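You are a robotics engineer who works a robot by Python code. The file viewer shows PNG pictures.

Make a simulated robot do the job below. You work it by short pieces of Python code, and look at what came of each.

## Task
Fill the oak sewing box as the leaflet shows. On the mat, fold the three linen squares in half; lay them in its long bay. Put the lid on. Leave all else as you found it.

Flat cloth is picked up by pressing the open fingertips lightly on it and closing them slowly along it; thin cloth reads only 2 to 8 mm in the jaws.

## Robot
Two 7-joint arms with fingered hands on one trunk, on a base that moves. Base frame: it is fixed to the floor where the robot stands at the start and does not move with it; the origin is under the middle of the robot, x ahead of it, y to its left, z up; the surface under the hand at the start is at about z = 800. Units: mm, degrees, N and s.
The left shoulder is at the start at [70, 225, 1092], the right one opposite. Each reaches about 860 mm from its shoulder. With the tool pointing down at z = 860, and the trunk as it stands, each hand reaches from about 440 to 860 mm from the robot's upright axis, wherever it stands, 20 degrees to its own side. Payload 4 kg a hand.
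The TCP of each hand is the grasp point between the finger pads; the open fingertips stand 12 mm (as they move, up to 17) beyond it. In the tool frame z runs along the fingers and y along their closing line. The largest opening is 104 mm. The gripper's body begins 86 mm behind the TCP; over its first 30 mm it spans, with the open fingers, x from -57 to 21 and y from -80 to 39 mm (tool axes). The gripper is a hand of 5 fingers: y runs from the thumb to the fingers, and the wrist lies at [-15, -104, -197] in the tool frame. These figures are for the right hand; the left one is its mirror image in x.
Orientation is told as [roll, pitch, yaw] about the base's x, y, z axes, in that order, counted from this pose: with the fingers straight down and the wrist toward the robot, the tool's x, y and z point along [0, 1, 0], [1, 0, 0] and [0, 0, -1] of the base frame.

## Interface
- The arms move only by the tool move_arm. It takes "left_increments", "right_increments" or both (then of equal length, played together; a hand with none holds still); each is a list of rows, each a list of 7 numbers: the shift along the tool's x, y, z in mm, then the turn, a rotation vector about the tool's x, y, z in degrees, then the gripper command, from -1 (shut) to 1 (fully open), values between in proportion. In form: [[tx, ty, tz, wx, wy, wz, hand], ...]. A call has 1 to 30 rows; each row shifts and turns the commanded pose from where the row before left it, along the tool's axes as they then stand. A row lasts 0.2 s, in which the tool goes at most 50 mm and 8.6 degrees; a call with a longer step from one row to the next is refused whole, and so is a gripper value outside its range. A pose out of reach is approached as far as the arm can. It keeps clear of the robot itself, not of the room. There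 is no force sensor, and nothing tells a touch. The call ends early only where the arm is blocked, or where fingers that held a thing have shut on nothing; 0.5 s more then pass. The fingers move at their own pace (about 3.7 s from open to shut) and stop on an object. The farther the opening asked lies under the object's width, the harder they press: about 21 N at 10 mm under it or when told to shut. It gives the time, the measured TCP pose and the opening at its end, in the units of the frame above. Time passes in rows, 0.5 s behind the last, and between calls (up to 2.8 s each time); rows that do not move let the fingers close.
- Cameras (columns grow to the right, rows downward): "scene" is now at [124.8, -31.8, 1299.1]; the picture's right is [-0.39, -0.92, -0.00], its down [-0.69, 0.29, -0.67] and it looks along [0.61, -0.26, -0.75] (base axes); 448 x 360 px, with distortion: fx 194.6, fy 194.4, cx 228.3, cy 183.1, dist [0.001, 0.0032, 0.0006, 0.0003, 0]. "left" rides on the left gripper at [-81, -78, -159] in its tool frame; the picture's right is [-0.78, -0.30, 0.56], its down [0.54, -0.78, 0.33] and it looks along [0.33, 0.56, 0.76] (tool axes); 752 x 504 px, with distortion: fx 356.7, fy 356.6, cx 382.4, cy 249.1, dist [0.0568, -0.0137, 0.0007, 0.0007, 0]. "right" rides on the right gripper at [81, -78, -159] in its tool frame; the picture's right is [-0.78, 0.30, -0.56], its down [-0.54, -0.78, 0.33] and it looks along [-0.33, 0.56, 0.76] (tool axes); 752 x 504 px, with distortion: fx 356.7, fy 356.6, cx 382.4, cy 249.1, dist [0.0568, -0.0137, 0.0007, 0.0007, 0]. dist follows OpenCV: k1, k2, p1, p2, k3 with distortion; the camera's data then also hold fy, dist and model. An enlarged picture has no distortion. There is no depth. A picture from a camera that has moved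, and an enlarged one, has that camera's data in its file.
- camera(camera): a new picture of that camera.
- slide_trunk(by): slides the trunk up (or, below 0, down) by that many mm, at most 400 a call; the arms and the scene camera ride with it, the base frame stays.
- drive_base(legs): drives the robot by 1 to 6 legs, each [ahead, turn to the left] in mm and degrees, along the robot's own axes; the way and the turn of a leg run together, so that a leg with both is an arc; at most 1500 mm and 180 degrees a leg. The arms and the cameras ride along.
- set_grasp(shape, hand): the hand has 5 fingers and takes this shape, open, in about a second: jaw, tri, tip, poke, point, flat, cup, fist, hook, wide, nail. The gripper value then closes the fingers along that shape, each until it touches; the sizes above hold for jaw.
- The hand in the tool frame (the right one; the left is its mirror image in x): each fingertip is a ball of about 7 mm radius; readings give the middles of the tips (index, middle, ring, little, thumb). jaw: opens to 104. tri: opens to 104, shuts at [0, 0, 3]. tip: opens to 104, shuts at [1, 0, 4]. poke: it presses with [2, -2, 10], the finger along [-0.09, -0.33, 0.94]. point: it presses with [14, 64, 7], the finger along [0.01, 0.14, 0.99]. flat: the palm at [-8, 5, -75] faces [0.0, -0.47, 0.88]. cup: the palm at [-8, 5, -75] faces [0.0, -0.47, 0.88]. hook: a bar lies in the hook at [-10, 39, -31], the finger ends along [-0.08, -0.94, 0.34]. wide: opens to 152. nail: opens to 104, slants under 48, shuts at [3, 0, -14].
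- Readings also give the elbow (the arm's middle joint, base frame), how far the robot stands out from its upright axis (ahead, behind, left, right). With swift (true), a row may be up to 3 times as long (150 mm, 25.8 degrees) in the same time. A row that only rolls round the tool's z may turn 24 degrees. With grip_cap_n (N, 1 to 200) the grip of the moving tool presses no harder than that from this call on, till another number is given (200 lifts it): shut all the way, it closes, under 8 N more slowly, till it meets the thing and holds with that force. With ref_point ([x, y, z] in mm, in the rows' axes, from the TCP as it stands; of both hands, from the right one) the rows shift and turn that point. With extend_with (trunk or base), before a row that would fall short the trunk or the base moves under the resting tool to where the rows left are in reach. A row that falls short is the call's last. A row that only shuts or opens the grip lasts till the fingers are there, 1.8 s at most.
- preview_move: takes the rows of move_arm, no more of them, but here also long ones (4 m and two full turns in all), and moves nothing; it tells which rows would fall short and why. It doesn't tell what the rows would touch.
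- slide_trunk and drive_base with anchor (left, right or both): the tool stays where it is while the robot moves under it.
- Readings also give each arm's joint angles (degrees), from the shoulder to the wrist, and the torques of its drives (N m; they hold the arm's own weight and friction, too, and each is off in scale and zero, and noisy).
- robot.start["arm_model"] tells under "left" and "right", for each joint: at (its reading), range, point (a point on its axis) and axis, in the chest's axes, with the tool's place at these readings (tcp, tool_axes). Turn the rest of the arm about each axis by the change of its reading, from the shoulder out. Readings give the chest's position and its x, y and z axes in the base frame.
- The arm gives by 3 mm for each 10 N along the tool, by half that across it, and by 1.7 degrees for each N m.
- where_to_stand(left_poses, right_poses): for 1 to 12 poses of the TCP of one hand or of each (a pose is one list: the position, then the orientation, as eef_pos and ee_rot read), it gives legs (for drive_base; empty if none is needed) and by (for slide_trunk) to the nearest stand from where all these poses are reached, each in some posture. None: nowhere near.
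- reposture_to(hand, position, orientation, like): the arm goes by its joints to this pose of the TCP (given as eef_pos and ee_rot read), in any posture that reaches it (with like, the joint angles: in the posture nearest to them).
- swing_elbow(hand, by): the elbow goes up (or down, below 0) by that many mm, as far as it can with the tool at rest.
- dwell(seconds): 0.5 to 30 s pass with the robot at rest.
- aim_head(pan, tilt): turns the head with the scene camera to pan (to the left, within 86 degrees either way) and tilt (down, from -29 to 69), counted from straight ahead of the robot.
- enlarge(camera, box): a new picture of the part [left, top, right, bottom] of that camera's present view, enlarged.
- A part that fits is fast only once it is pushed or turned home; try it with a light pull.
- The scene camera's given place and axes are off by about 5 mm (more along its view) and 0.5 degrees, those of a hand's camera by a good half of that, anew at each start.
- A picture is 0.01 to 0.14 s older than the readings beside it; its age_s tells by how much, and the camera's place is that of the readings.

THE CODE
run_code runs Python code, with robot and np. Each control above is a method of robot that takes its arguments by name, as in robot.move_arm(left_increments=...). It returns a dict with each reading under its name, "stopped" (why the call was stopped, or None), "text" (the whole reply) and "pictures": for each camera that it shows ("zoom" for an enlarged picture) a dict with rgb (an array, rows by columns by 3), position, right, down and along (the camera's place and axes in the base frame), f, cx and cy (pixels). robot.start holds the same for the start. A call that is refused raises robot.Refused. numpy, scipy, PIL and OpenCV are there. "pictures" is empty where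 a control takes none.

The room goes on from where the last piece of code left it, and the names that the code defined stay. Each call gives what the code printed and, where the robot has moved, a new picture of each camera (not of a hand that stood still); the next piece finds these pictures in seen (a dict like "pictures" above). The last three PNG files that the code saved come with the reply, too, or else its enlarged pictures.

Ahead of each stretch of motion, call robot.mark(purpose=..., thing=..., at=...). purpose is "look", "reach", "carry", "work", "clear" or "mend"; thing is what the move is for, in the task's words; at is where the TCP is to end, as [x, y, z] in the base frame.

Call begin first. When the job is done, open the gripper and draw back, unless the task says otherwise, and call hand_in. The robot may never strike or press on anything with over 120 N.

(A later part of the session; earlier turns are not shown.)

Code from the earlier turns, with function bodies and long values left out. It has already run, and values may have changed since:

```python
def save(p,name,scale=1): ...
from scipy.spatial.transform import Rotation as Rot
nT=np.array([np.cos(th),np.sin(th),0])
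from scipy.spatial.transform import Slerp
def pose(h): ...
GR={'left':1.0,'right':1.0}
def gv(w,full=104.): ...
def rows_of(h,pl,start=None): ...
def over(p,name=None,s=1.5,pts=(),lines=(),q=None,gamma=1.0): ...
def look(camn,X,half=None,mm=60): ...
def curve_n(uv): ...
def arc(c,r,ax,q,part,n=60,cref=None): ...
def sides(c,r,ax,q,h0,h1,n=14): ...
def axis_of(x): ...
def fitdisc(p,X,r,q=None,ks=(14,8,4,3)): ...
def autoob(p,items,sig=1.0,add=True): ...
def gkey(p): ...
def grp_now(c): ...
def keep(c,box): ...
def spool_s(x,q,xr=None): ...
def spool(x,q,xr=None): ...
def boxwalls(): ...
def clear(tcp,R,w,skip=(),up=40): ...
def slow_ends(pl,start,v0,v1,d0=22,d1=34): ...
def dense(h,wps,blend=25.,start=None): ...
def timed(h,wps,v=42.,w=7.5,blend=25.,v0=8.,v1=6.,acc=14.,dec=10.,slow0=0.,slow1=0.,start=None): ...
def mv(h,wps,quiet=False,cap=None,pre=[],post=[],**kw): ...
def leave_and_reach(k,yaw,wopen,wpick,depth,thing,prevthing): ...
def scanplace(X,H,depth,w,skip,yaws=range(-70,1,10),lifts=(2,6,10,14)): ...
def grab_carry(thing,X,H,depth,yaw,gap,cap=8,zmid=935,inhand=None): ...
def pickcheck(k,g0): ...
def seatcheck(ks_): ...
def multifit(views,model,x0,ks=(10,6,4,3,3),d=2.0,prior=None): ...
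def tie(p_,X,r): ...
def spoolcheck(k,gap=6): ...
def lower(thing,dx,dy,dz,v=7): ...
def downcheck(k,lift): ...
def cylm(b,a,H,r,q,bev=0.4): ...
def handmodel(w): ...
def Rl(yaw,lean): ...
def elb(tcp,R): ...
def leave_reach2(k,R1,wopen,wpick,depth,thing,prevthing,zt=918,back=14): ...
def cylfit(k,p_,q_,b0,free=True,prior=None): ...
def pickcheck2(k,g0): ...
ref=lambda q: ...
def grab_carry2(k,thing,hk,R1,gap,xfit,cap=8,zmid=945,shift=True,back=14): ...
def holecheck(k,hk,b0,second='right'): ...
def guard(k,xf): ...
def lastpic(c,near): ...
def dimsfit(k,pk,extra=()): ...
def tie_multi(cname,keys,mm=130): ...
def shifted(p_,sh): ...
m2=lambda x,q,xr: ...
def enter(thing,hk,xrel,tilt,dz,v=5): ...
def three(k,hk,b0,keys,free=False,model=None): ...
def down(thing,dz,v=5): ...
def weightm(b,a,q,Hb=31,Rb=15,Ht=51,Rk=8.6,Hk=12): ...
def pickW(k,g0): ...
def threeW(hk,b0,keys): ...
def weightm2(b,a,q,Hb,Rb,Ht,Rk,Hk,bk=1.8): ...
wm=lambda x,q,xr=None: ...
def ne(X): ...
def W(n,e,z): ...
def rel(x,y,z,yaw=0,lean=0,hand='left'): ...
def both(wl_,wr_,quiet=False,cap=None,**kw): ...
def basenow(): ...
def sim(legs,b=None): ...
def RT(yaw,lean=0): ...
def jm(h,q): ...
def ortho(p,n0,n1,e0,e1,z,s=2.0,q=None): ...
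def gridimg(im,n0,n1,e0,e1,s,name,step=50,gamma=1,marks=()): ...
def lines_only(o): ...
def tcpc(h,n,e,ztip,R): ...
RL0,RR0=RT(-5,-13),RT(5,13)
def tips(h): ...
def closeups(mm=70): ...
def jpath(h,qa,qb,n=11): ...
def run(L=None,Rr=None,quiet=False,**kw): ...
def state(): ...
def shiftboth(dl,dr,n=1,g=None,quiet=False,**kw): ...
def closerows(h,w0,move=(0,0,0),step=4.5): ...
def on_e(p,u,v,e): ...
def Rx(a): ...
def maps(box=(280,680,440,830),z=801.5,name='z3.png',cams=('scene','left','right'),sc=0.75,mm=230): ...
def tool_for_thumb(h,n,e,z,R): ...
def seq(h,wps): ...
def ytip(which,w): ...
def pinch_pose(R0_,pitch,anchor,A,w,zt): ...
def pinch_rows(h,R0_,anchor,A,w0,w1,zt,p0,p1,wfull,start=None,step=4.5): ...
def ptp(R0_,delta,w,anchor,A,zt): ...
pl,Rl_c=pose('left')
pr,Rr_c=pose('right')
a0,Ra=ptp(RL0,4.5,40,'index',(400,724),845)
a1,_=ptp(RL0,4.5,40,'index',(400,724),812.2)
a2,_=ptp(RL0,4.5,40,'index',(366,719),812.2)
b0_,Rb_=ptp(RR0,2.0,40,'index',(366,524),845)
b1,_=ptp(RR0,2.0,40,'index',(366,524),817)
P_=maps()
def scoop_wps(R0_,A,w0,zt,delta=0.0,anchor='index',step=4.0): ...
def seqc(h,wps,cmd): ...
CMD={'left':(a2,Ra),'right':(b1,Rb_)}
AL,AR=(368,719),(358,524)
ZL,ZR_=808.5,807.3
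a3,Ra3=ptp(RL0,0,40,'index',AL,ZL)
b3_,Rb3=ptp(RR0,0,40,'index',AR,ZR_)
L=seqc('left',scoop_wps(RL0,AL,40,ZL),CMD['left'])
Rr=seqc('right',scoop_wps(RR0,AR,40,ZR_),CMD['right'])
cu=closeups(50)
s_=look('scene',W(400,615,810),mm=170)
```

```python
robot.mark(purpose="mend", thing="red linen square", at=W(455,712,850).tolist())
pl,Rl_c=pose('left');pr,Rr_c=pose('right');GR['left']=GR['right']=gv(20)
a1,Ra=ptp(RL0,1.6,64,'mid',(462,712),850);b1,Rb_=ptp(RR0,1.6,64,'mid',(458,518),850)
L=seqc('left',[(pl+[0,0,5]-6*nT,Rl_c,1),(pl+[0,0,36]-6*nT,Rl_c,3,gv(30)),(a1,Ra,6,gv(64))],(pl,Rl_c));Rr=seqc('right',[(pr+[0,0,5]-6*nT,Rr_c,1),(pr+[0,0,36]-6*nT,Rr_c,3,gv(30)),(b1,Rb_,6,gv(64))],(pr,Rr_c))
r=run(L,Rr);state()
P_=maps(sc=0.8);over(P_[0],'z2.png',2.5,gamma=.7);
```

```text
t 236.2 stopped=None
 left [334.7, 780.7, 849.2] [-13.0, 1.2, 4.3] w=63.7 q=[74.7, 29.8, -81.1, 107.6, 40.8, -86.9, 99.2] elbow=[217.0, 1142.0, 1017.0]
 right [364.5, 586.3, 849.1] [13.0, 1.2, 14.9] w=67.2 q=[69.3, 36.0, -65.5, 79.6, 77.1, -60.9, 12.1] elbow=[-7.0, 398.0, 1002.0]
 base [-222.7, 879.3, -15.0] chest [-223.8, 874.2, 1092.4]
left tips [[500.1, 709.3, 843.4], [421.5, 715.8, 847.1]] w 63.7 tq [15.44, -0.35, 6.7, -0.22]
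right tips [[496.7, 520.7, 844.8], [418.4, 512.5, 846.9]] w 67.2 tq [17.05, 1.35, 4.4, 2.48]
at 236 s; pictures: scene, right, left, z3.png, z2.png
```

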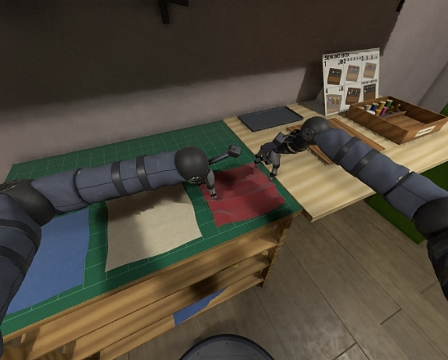

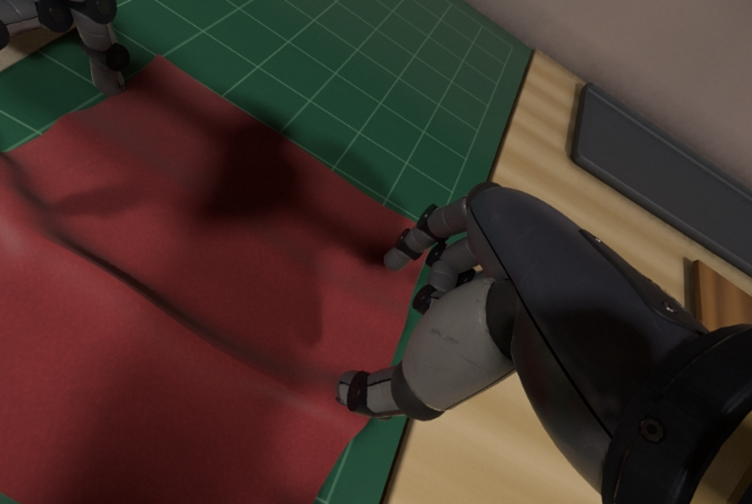

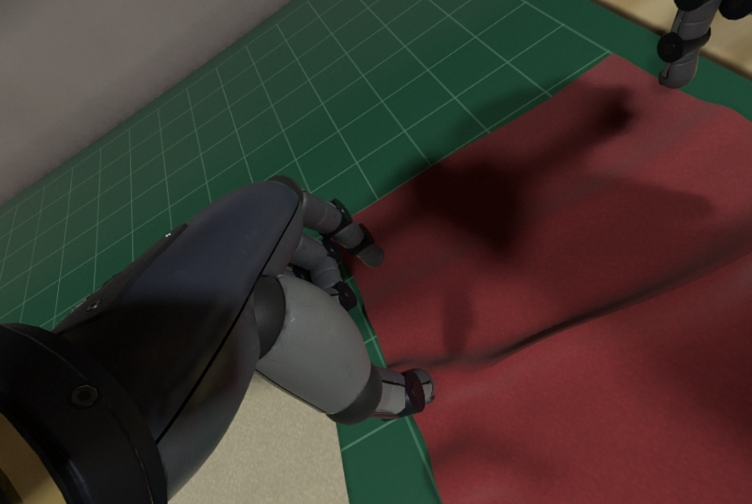

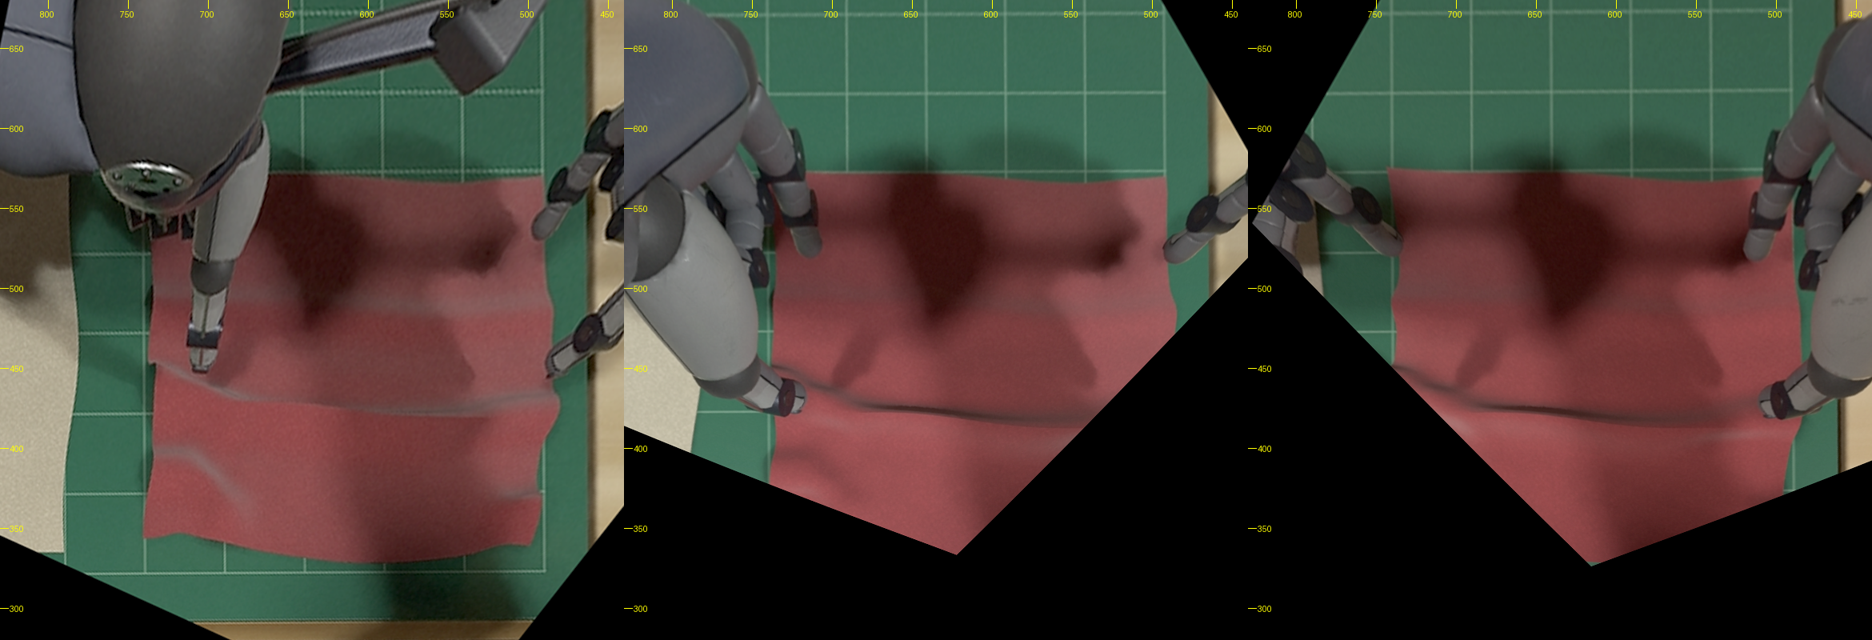

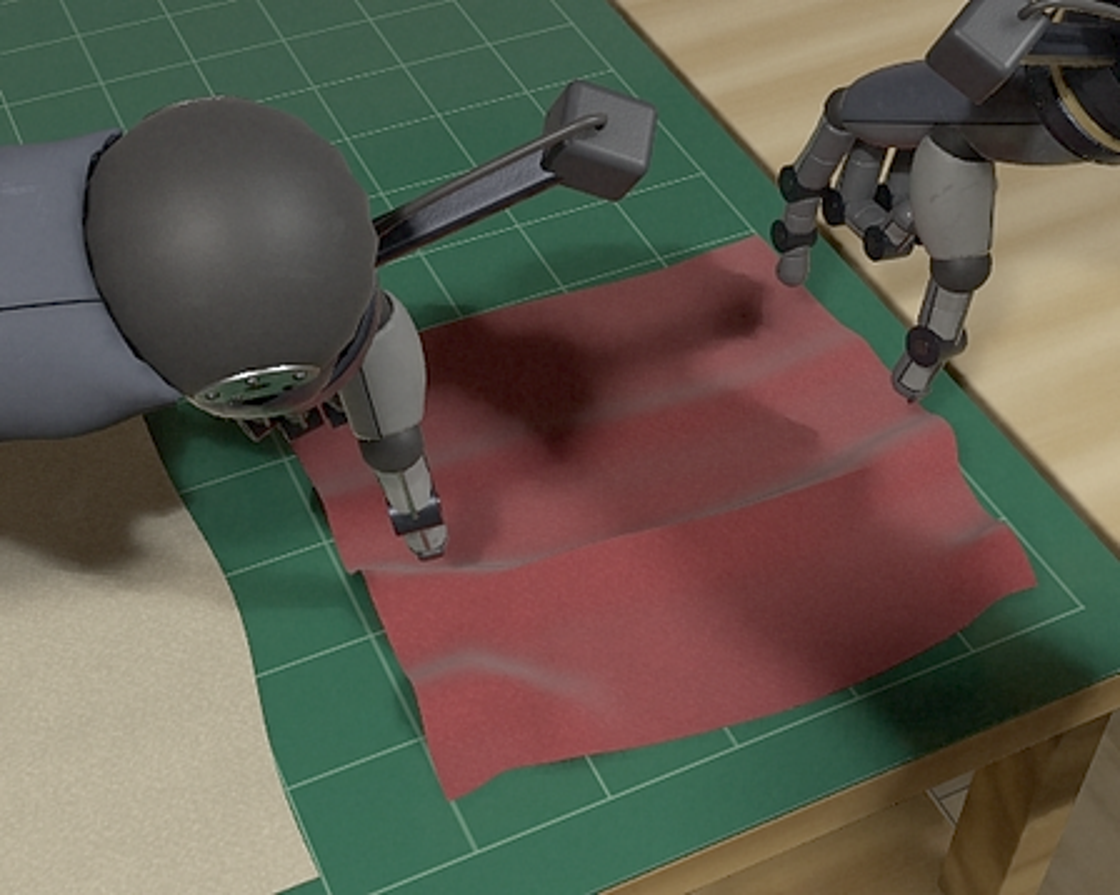

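```python
AL,AR=(458,712),(452,518);ZL,ZR_=809.4,808.0
def close_wps(R0_,A,w0,w1,zt,delta,anchor='mid',step=4.0,dz=0.):
    n=int(np.ceil((w0-w1)/step));out=[]
    for i in range(1,n+1):
        w_=w0+(w1-w0)*i/n;p,R=ptp(R0_,delta*min(1,(w_+14.3)/30),w_,anchor,A,zt+dz*i/n);out.append((p,R,1,gv(w_) if w_>12.5 else -1))
    return out
a1,Ra=ptp(RL0,1.6,72,'mid',AL,ZL);b1,Rb_=ptp(RR0,1.6,72,'mid',AR,ZR_)
robot.mark(purpose="work", thing="red linen square", at=a1.tolist())
r=run(seqc('left',[(a1+[0,0,9],Ra,3,gv(72)),(a1,Ra,3)],CMD['left']),seqc('right',[(b1+[0,0,9],Rb_,3,gv(72)),(b1,Rb_,3)],CMD['right']));state();print(a1,b1)
r=run(seqc('left',close_wps(RL0,AL,72,40,ZL,1.6),CMD['left']),seqc('right',close_wps(RR0,AR,72,40,ZR_,1.6),CMD['right']));state()
P_=maps(sc=0.8);over(P_[0],'z2.png',2.5,gamma=.7);
```

```text
t 237.9 stopped=None
 left [331.3, 779.8, 812.6] [-13.2, 0.5, 4.3] w=72.4 q=[71.8, 29.6, -84.4, 106.8, 36.1, -83.9, 101.8] elbow=[213.0, 1141.0, 1001.0]
 right [359.7, 585.8, 811.4] [12.9, 0.5, 14.8] w=67.5 q=[65.9, 36.8, -67.1, 79.7, 75.9, -56.0, 11.3] elbow=[-15.0, 397.0, 986.0]
 base [-222.7, 879.3, -15.0] chest [-224.6, 875.0, 1091.5]
left tips [[500.1, 707.4, 808.7], [415.7, 716.2, 810.9]] w 72.4 tq [12.15, -1.09, 4.17, -0.55]
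right tips [[492.9, 522.0, 807.3], [413.6, 512.9, 808.7]] w 67.5 tq [13.76, 0.92, 2.23, 1.68]
[331.5 779.7 809.4] [358.5 586.  808. ]
t 240.3 stopped=None
 left [330.2, 780.2, 810.5] [-12.9, 1.6, 4.2] w=25.7 q=[71.7, 29.6, -84.2, 106.3, 37.3, -83.7, 101.2] elbow=[213.0, 1142.0, 1000.0]
 right [358.5, 586.3, 811.6] [13.3, 1.1, 14.8] w=40.5 q=[66.1, 36.6, -67.2, 79.4, 76.4, -56.6, 11.2] elbow=[-15.0, 397.0, 987.0]
 base [-222.7, 879.3, -15.0] chest [-224.8, 874.8, 1091.4]
left tips [[469.1, 709.3, 809.5], [445.5, 714.3, 810.8]] w 25.7 tq [14.43, 0.09, 5.38, -1.15]
right tips [[479.2, 521.4, 807.4], [422.4, 515.9, 809.2]] w 40.5 tq [13.72, 1.41, 2.46, 1.37]
at 241 s; pictures: scene, right, left, z3.png, z2.png
```

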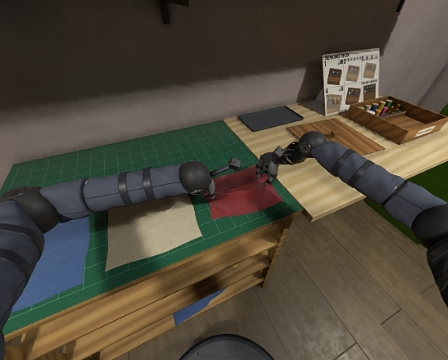

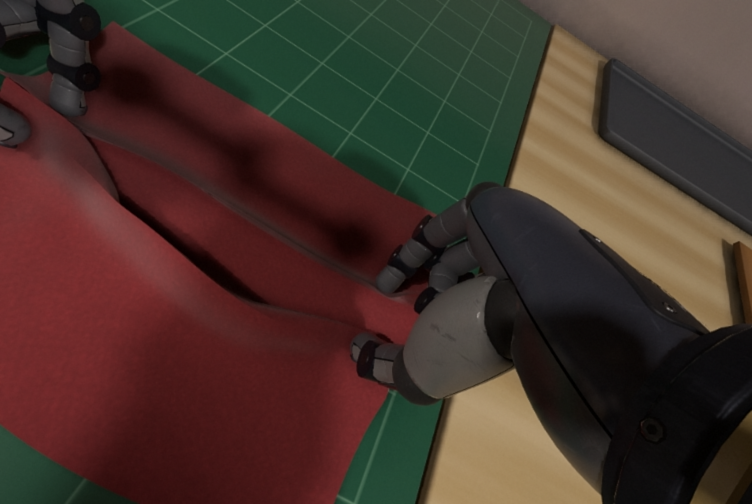

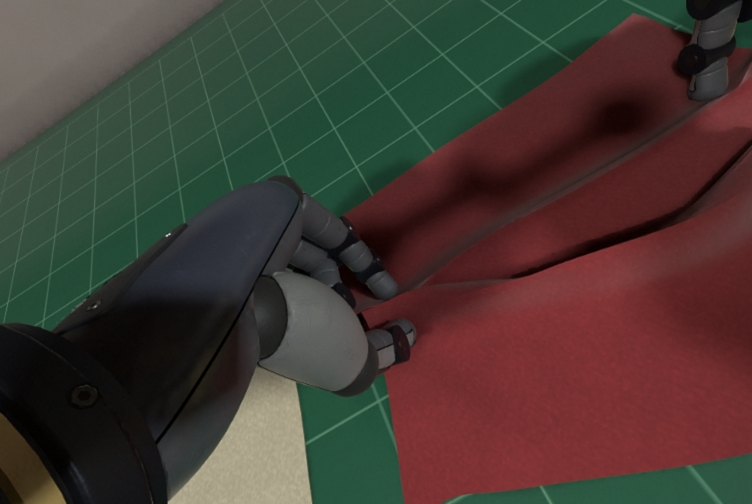

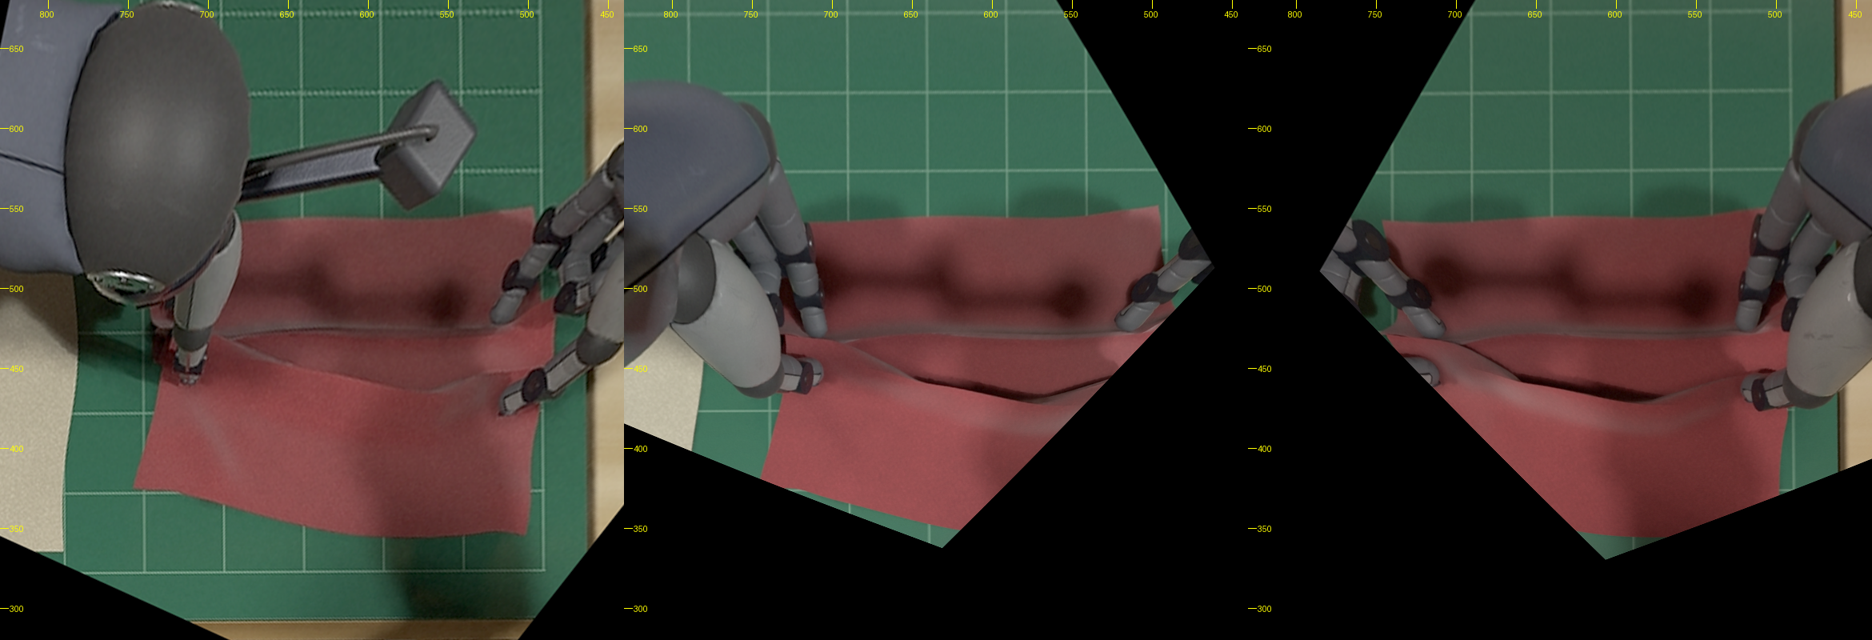

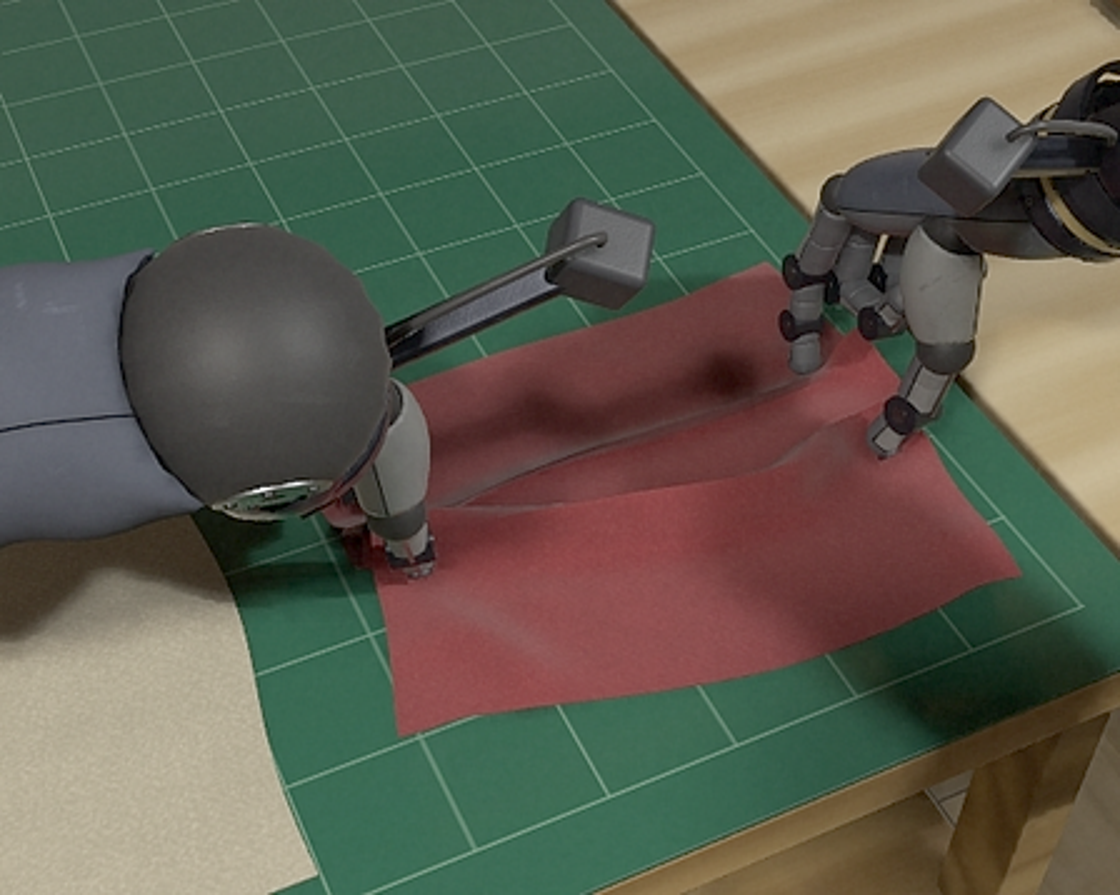

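```python
GR['left']=gv(26)
wl_=close_wps(RL0,AL,40,0,ZL,1.6,dz=0.5);wr_=close_wps(RR0,AR,40,0,ZR_,1.6,dz=0.5)
wl_=[(p,R,n,min(g,gv(26))) for p,R,n,g in wl_]
r=run(seqc('left',wl_,CMD['left'])+[[0,0,0,0,0,0,-1]],seqc('right',wr_,CMD['right'])+[[0,0,0,0,0,0,-1]]);state()
cu=closeups(60);save(np.hstack([over(c_,None,1.0,gamma=.7) for c_ in cu]),'z1.png')
P_=maps(sc=0.8);over(P_[0],'z2.png',2.5,gamma=.7);
```

```text
t 244.3 stopped=None
 left [331.1, 781.0, 811.4] [-12.9, 2.8, 4.0] w=12.4 q=[71.9, 29.7, -83.6, 105.7, 38.9, -83.4, 100.1] elbow=[213.0, 1142.1, 1001.0]
 right [359.2, 588.2, 810.9] [13.0, 2.6, 15.4] w=7.8 q=[66.8, 35.6, -67.5, 78.0, 77.0, -58.3, 10.5] elbow=[-9.0, 401.0, 989.0]
 base [-222.7, 879.3, -15.0] chest [-224.4, 875.4, 1091.4]
left tips [[465.8, 709.3, 809.9], [450.5, 712.4, 812.0]] w 12.4 tq [12.98, -1.36, 4.72, -0.97]
right tips [[459.6, 522.4, 808.9], [447.1, 520.0, 810.7]] w 7.8 tq [14.19, 2.66, 2.34, 1.07]
at 244 s; pictures: scene, right, left, z1.png, z3.png, z2.png
```

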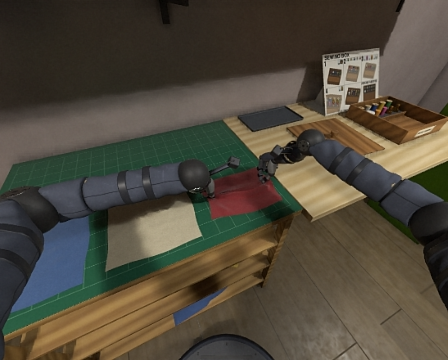

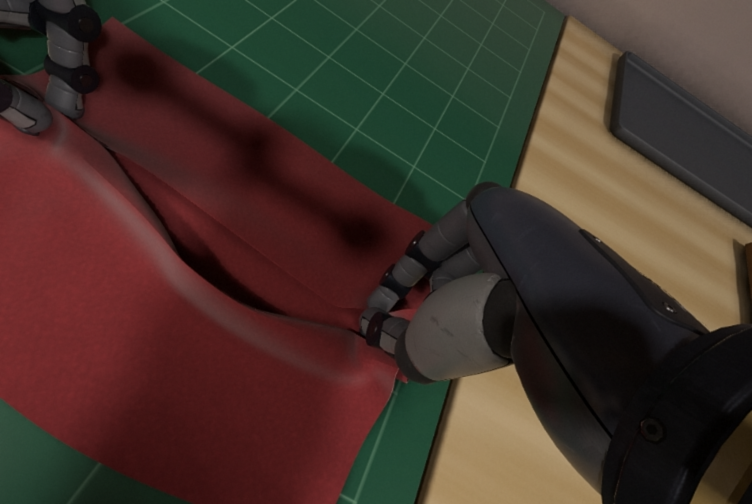

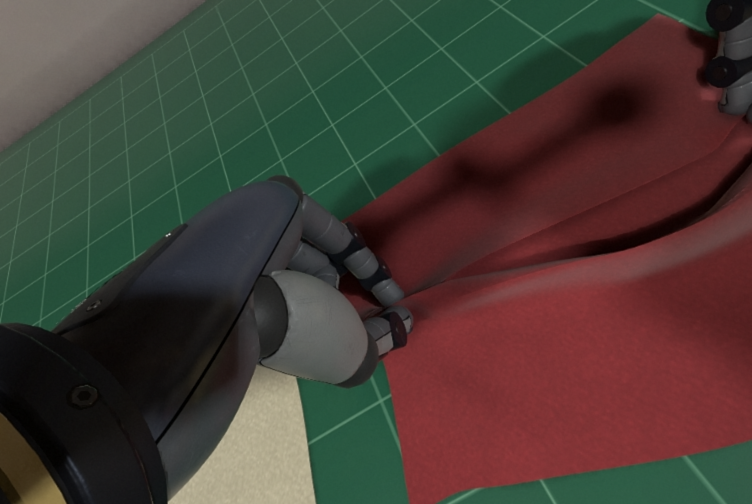

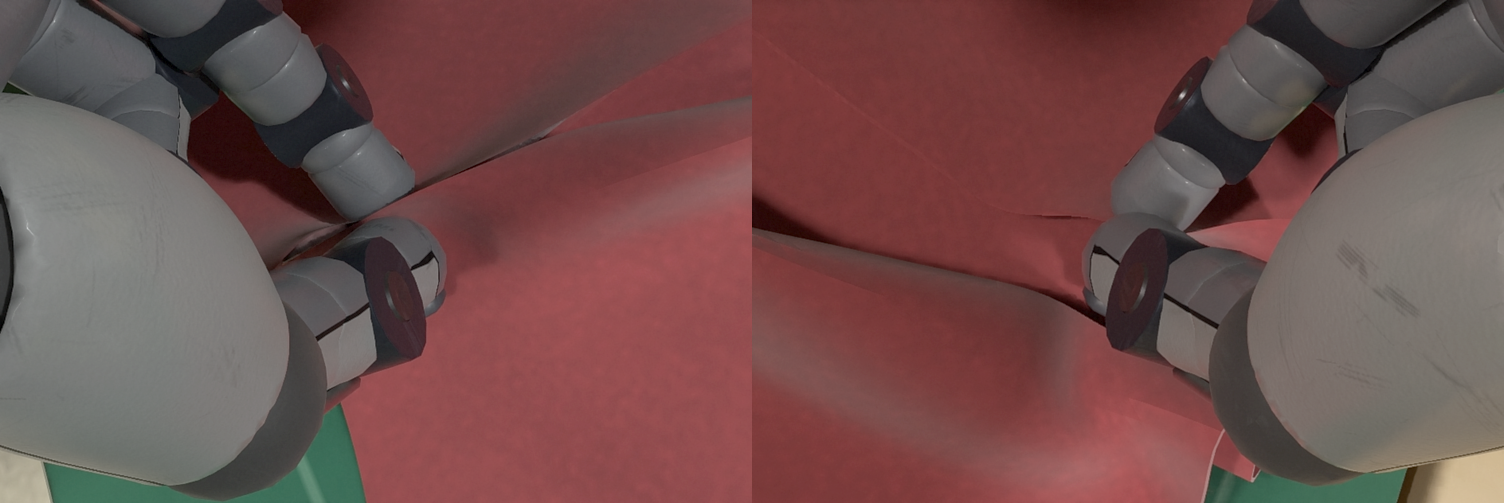

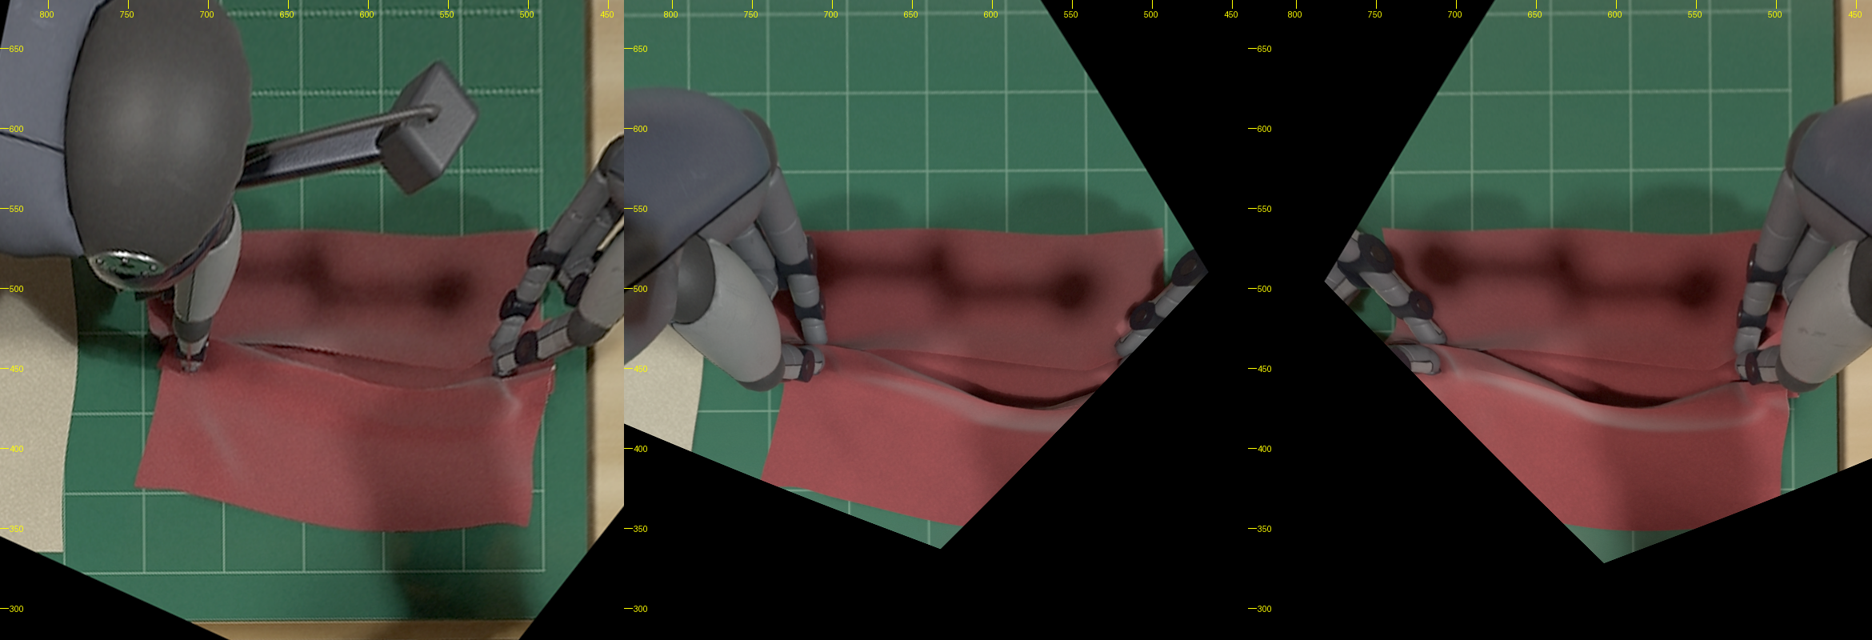

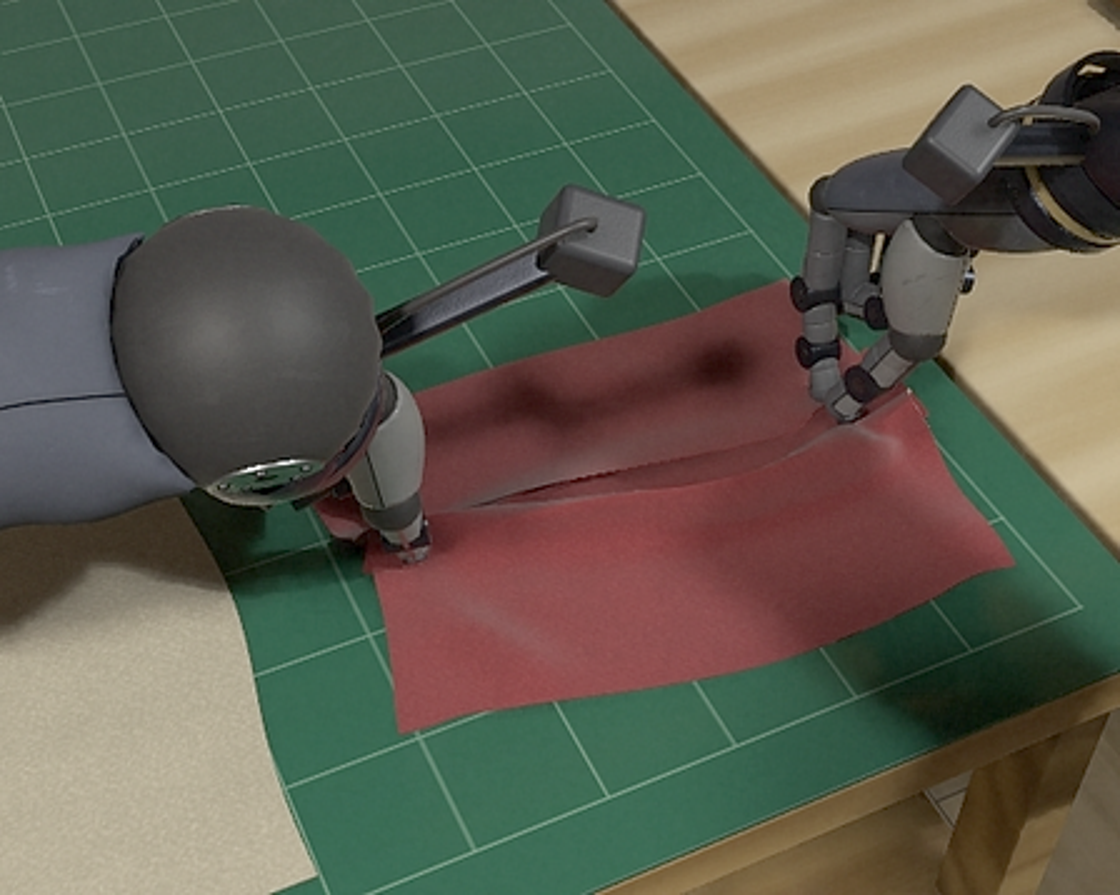

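```python
robot.mark(purpose="work", thing="red linen square", at=(CMD['left'][0]+[0,0,38]).tolist())
def upboth(dz,n,dl=(0,0,0),dr=(0,0,0)):
    return run(seqc('left',[(CMD['left'][0]+[0,0,dz]+np.array(dl),CMD['left'][1],n)],CMD['left']),seqc('right',[(CMD['right'][0]+[0,0,dz]+np.array(dr),CMD['right'][1],n)],CMD['right']))
r=upboth(38,7);state()
cu=closeups(70);save(np.hstack([over(c_,None,1.0,gamma=.7) for c_ in cu]),'z1.png')
s_=look('scene',W(450,615,820),mm=180);over(s_,'z2.png',2.5,gamma=.7);
```

```text
t 245.9 stopped=stopped in row 7 (right hand): the held thing left the tool; the commanded pose is now the measured one
 left [331.6, 780.1, 841.1] [-12.7, 2.9, 4.1] w=8.1 q=[74.2, 29.6, -81.1, 106.8, 42.1, -86.5, 98.8] elbow=[217.0, 1141.0, 1014.0]
 right [358.7, 585.5, 838.8] [13.0, 3.0, 15.4] w=0.0 q=[69.2, 36.0, -66.4, 79.2, 77.9, -61.7, 11.5] elbow=[-7.0, 398.0, 1000.0]
 base [-222.7, 879.3, -15.0] chest [-223.4, 874.4, 1091.4]
left tips [[465.8, 710.0, 838.8], [450.1, 712.1, 840.1]] w 8.1 tq [15.9, -1.19, 6.97, -0.65]
right tips [[455.5, 522.9, 835.6], [448.6, 517.4, 836.8]] w 0.0 tq [17.57, 1.32, 4.54, 2.36]
at 246 s; pictures: scene, right, left, z1.png, z2.png
```

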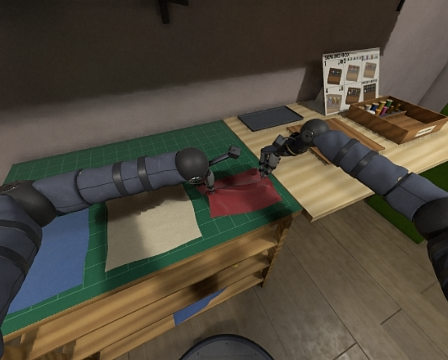

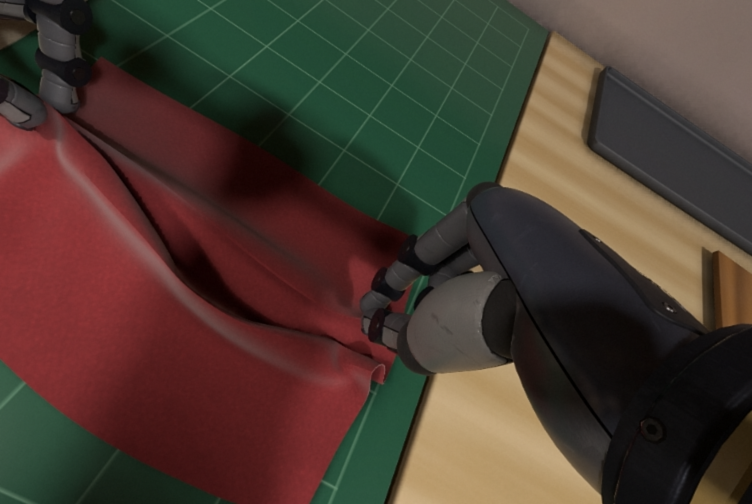

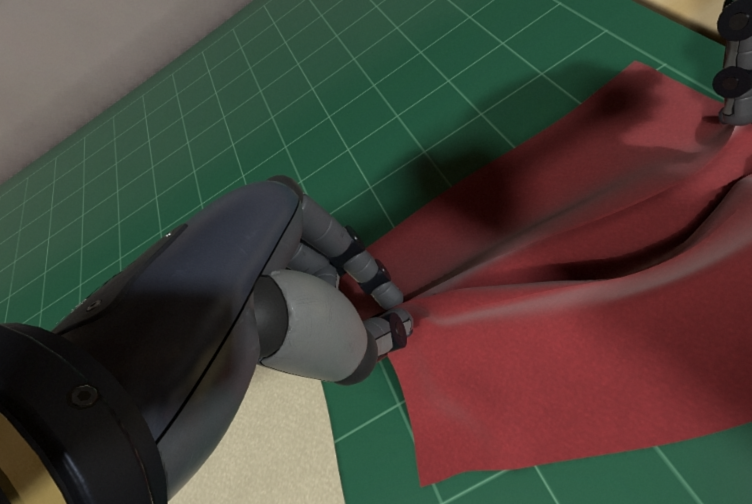

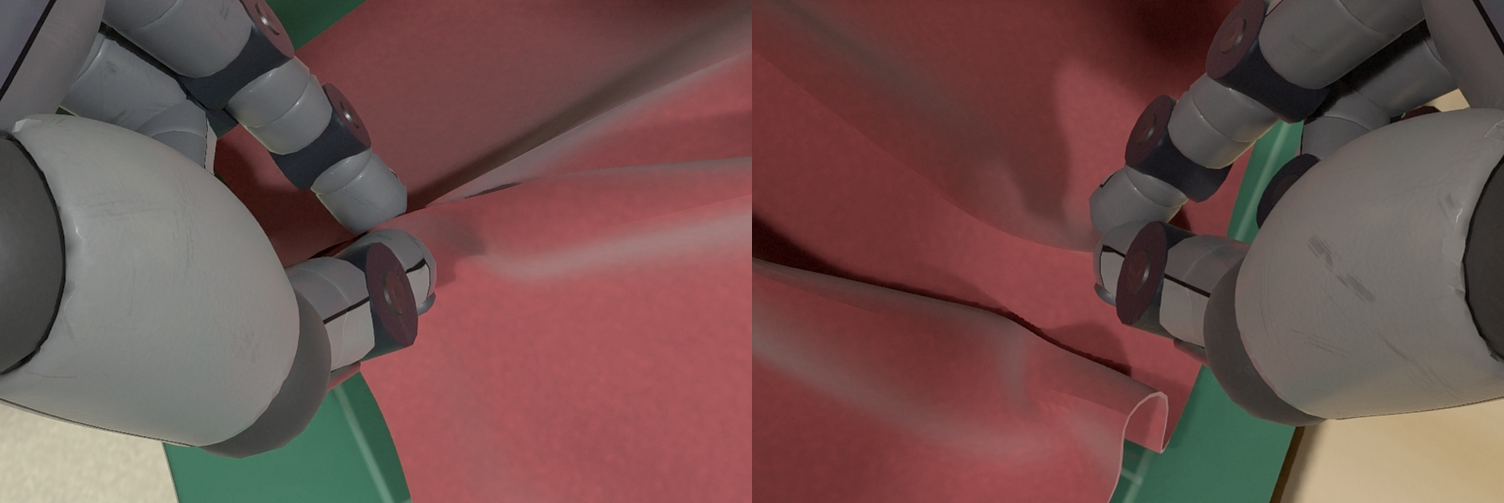

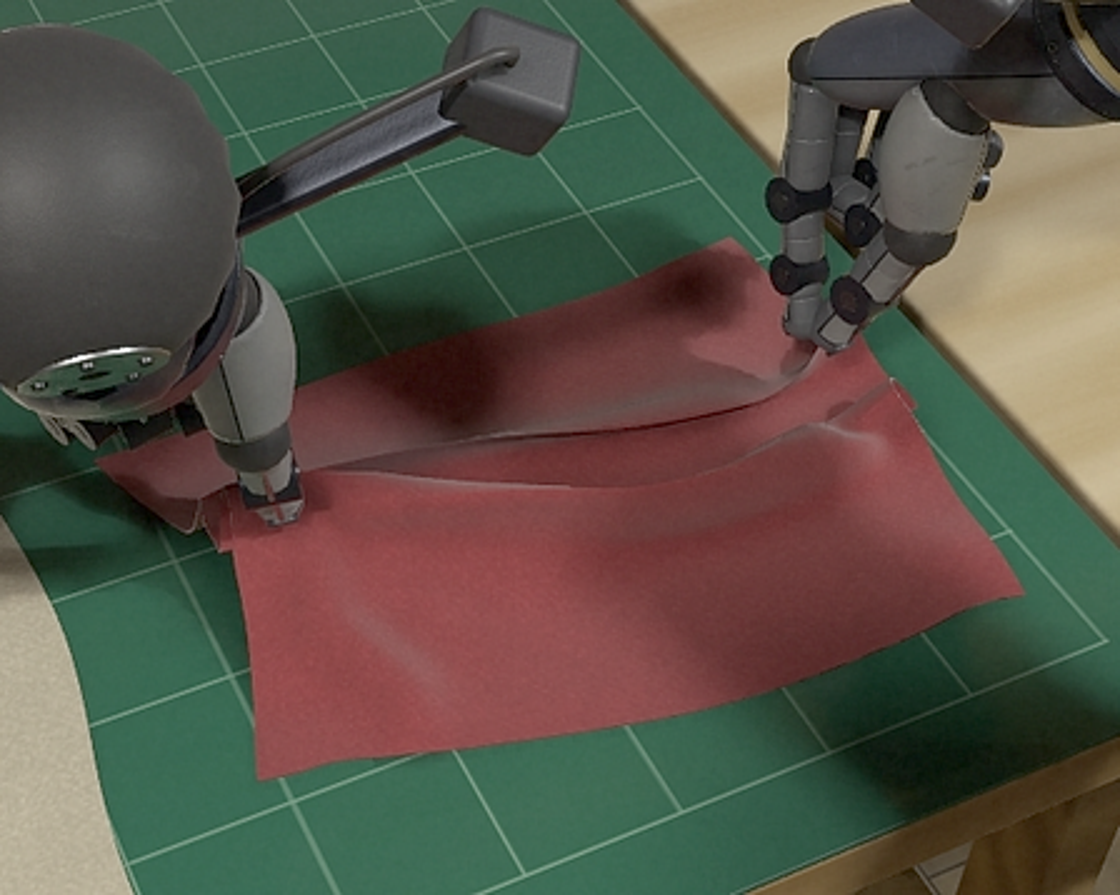

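```python
robot.mark(purpose="mend", thing="red linen square", at=W(405,726,845).tolist())
CMD={'left':pose('left'),'right':pose('right')}
pl,Rl_c=pose('left');pr,Rr_c=pose('right')
r=run(seqc('left',[(pl-[0,0,18],Rl_c,3)],CMD['left'])+[[0,0,0,0,0,0,gv(36)]],seqc('right',[(pr-[0,0,17],Rr_c,3)],CMD['right'])+[[0,0,0,0,0,0,gv(36)]],quiet=True)
a1,Ra=ptp(RL0,1.6,36,'mid',(408,724),856);b1,Rb_=ptp(RR0,1.6,36,'mid',(388,520),856)
r=run(seqc('left',[(pl+[0,0,16]-5*nT,Rl_c,3),(a1,Ra,3)],CMD['left']),seqc('right',[(pr+[0,0,18]-5*nT,Rr_c,3),(b1,Rb_,3)],CMD['right']));state()
P_=maps(sc=0.8);over(P_[0],'z2.png',2.5,gamma=.7);
```

```text
t 250.2 stopped=None
 left [280.7, 783.3, 856.5] [-13.1, 2.0, 4.1] w=37.5 q=[74.3, 29.8, -80.9, 117.4, 41.3, -94.2, 105.6] elbow=[216.0, 1142.0, 1014.0]
 right [294.6, 577.1, 856.7] [13.1, 1.9, 15.2] w=36.7 q=[66.0, 47.3, -63.8, 96.8, 76.9, -62.5, 18.6] elbow=[-61.0, 360.0, 1003.0]
 base [-222.7, 879.3, -15.0] chest [-223.2, 874.4, 1090.9]
left tips [[433.5, 720.9, 851.4], [382.2, 726.2, 853.9]] w 37.5 tq [14.89, -1.27, 6.49, -0.65]
right tips [[411.6, 522.6, 852.0], [361.2, 516.9, 854.2]] w 36.7 tq [15.43, 1.83, 5.01, 2.32]
at 250 s; pictures: scene, right, left, z3.png, z2.png
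```

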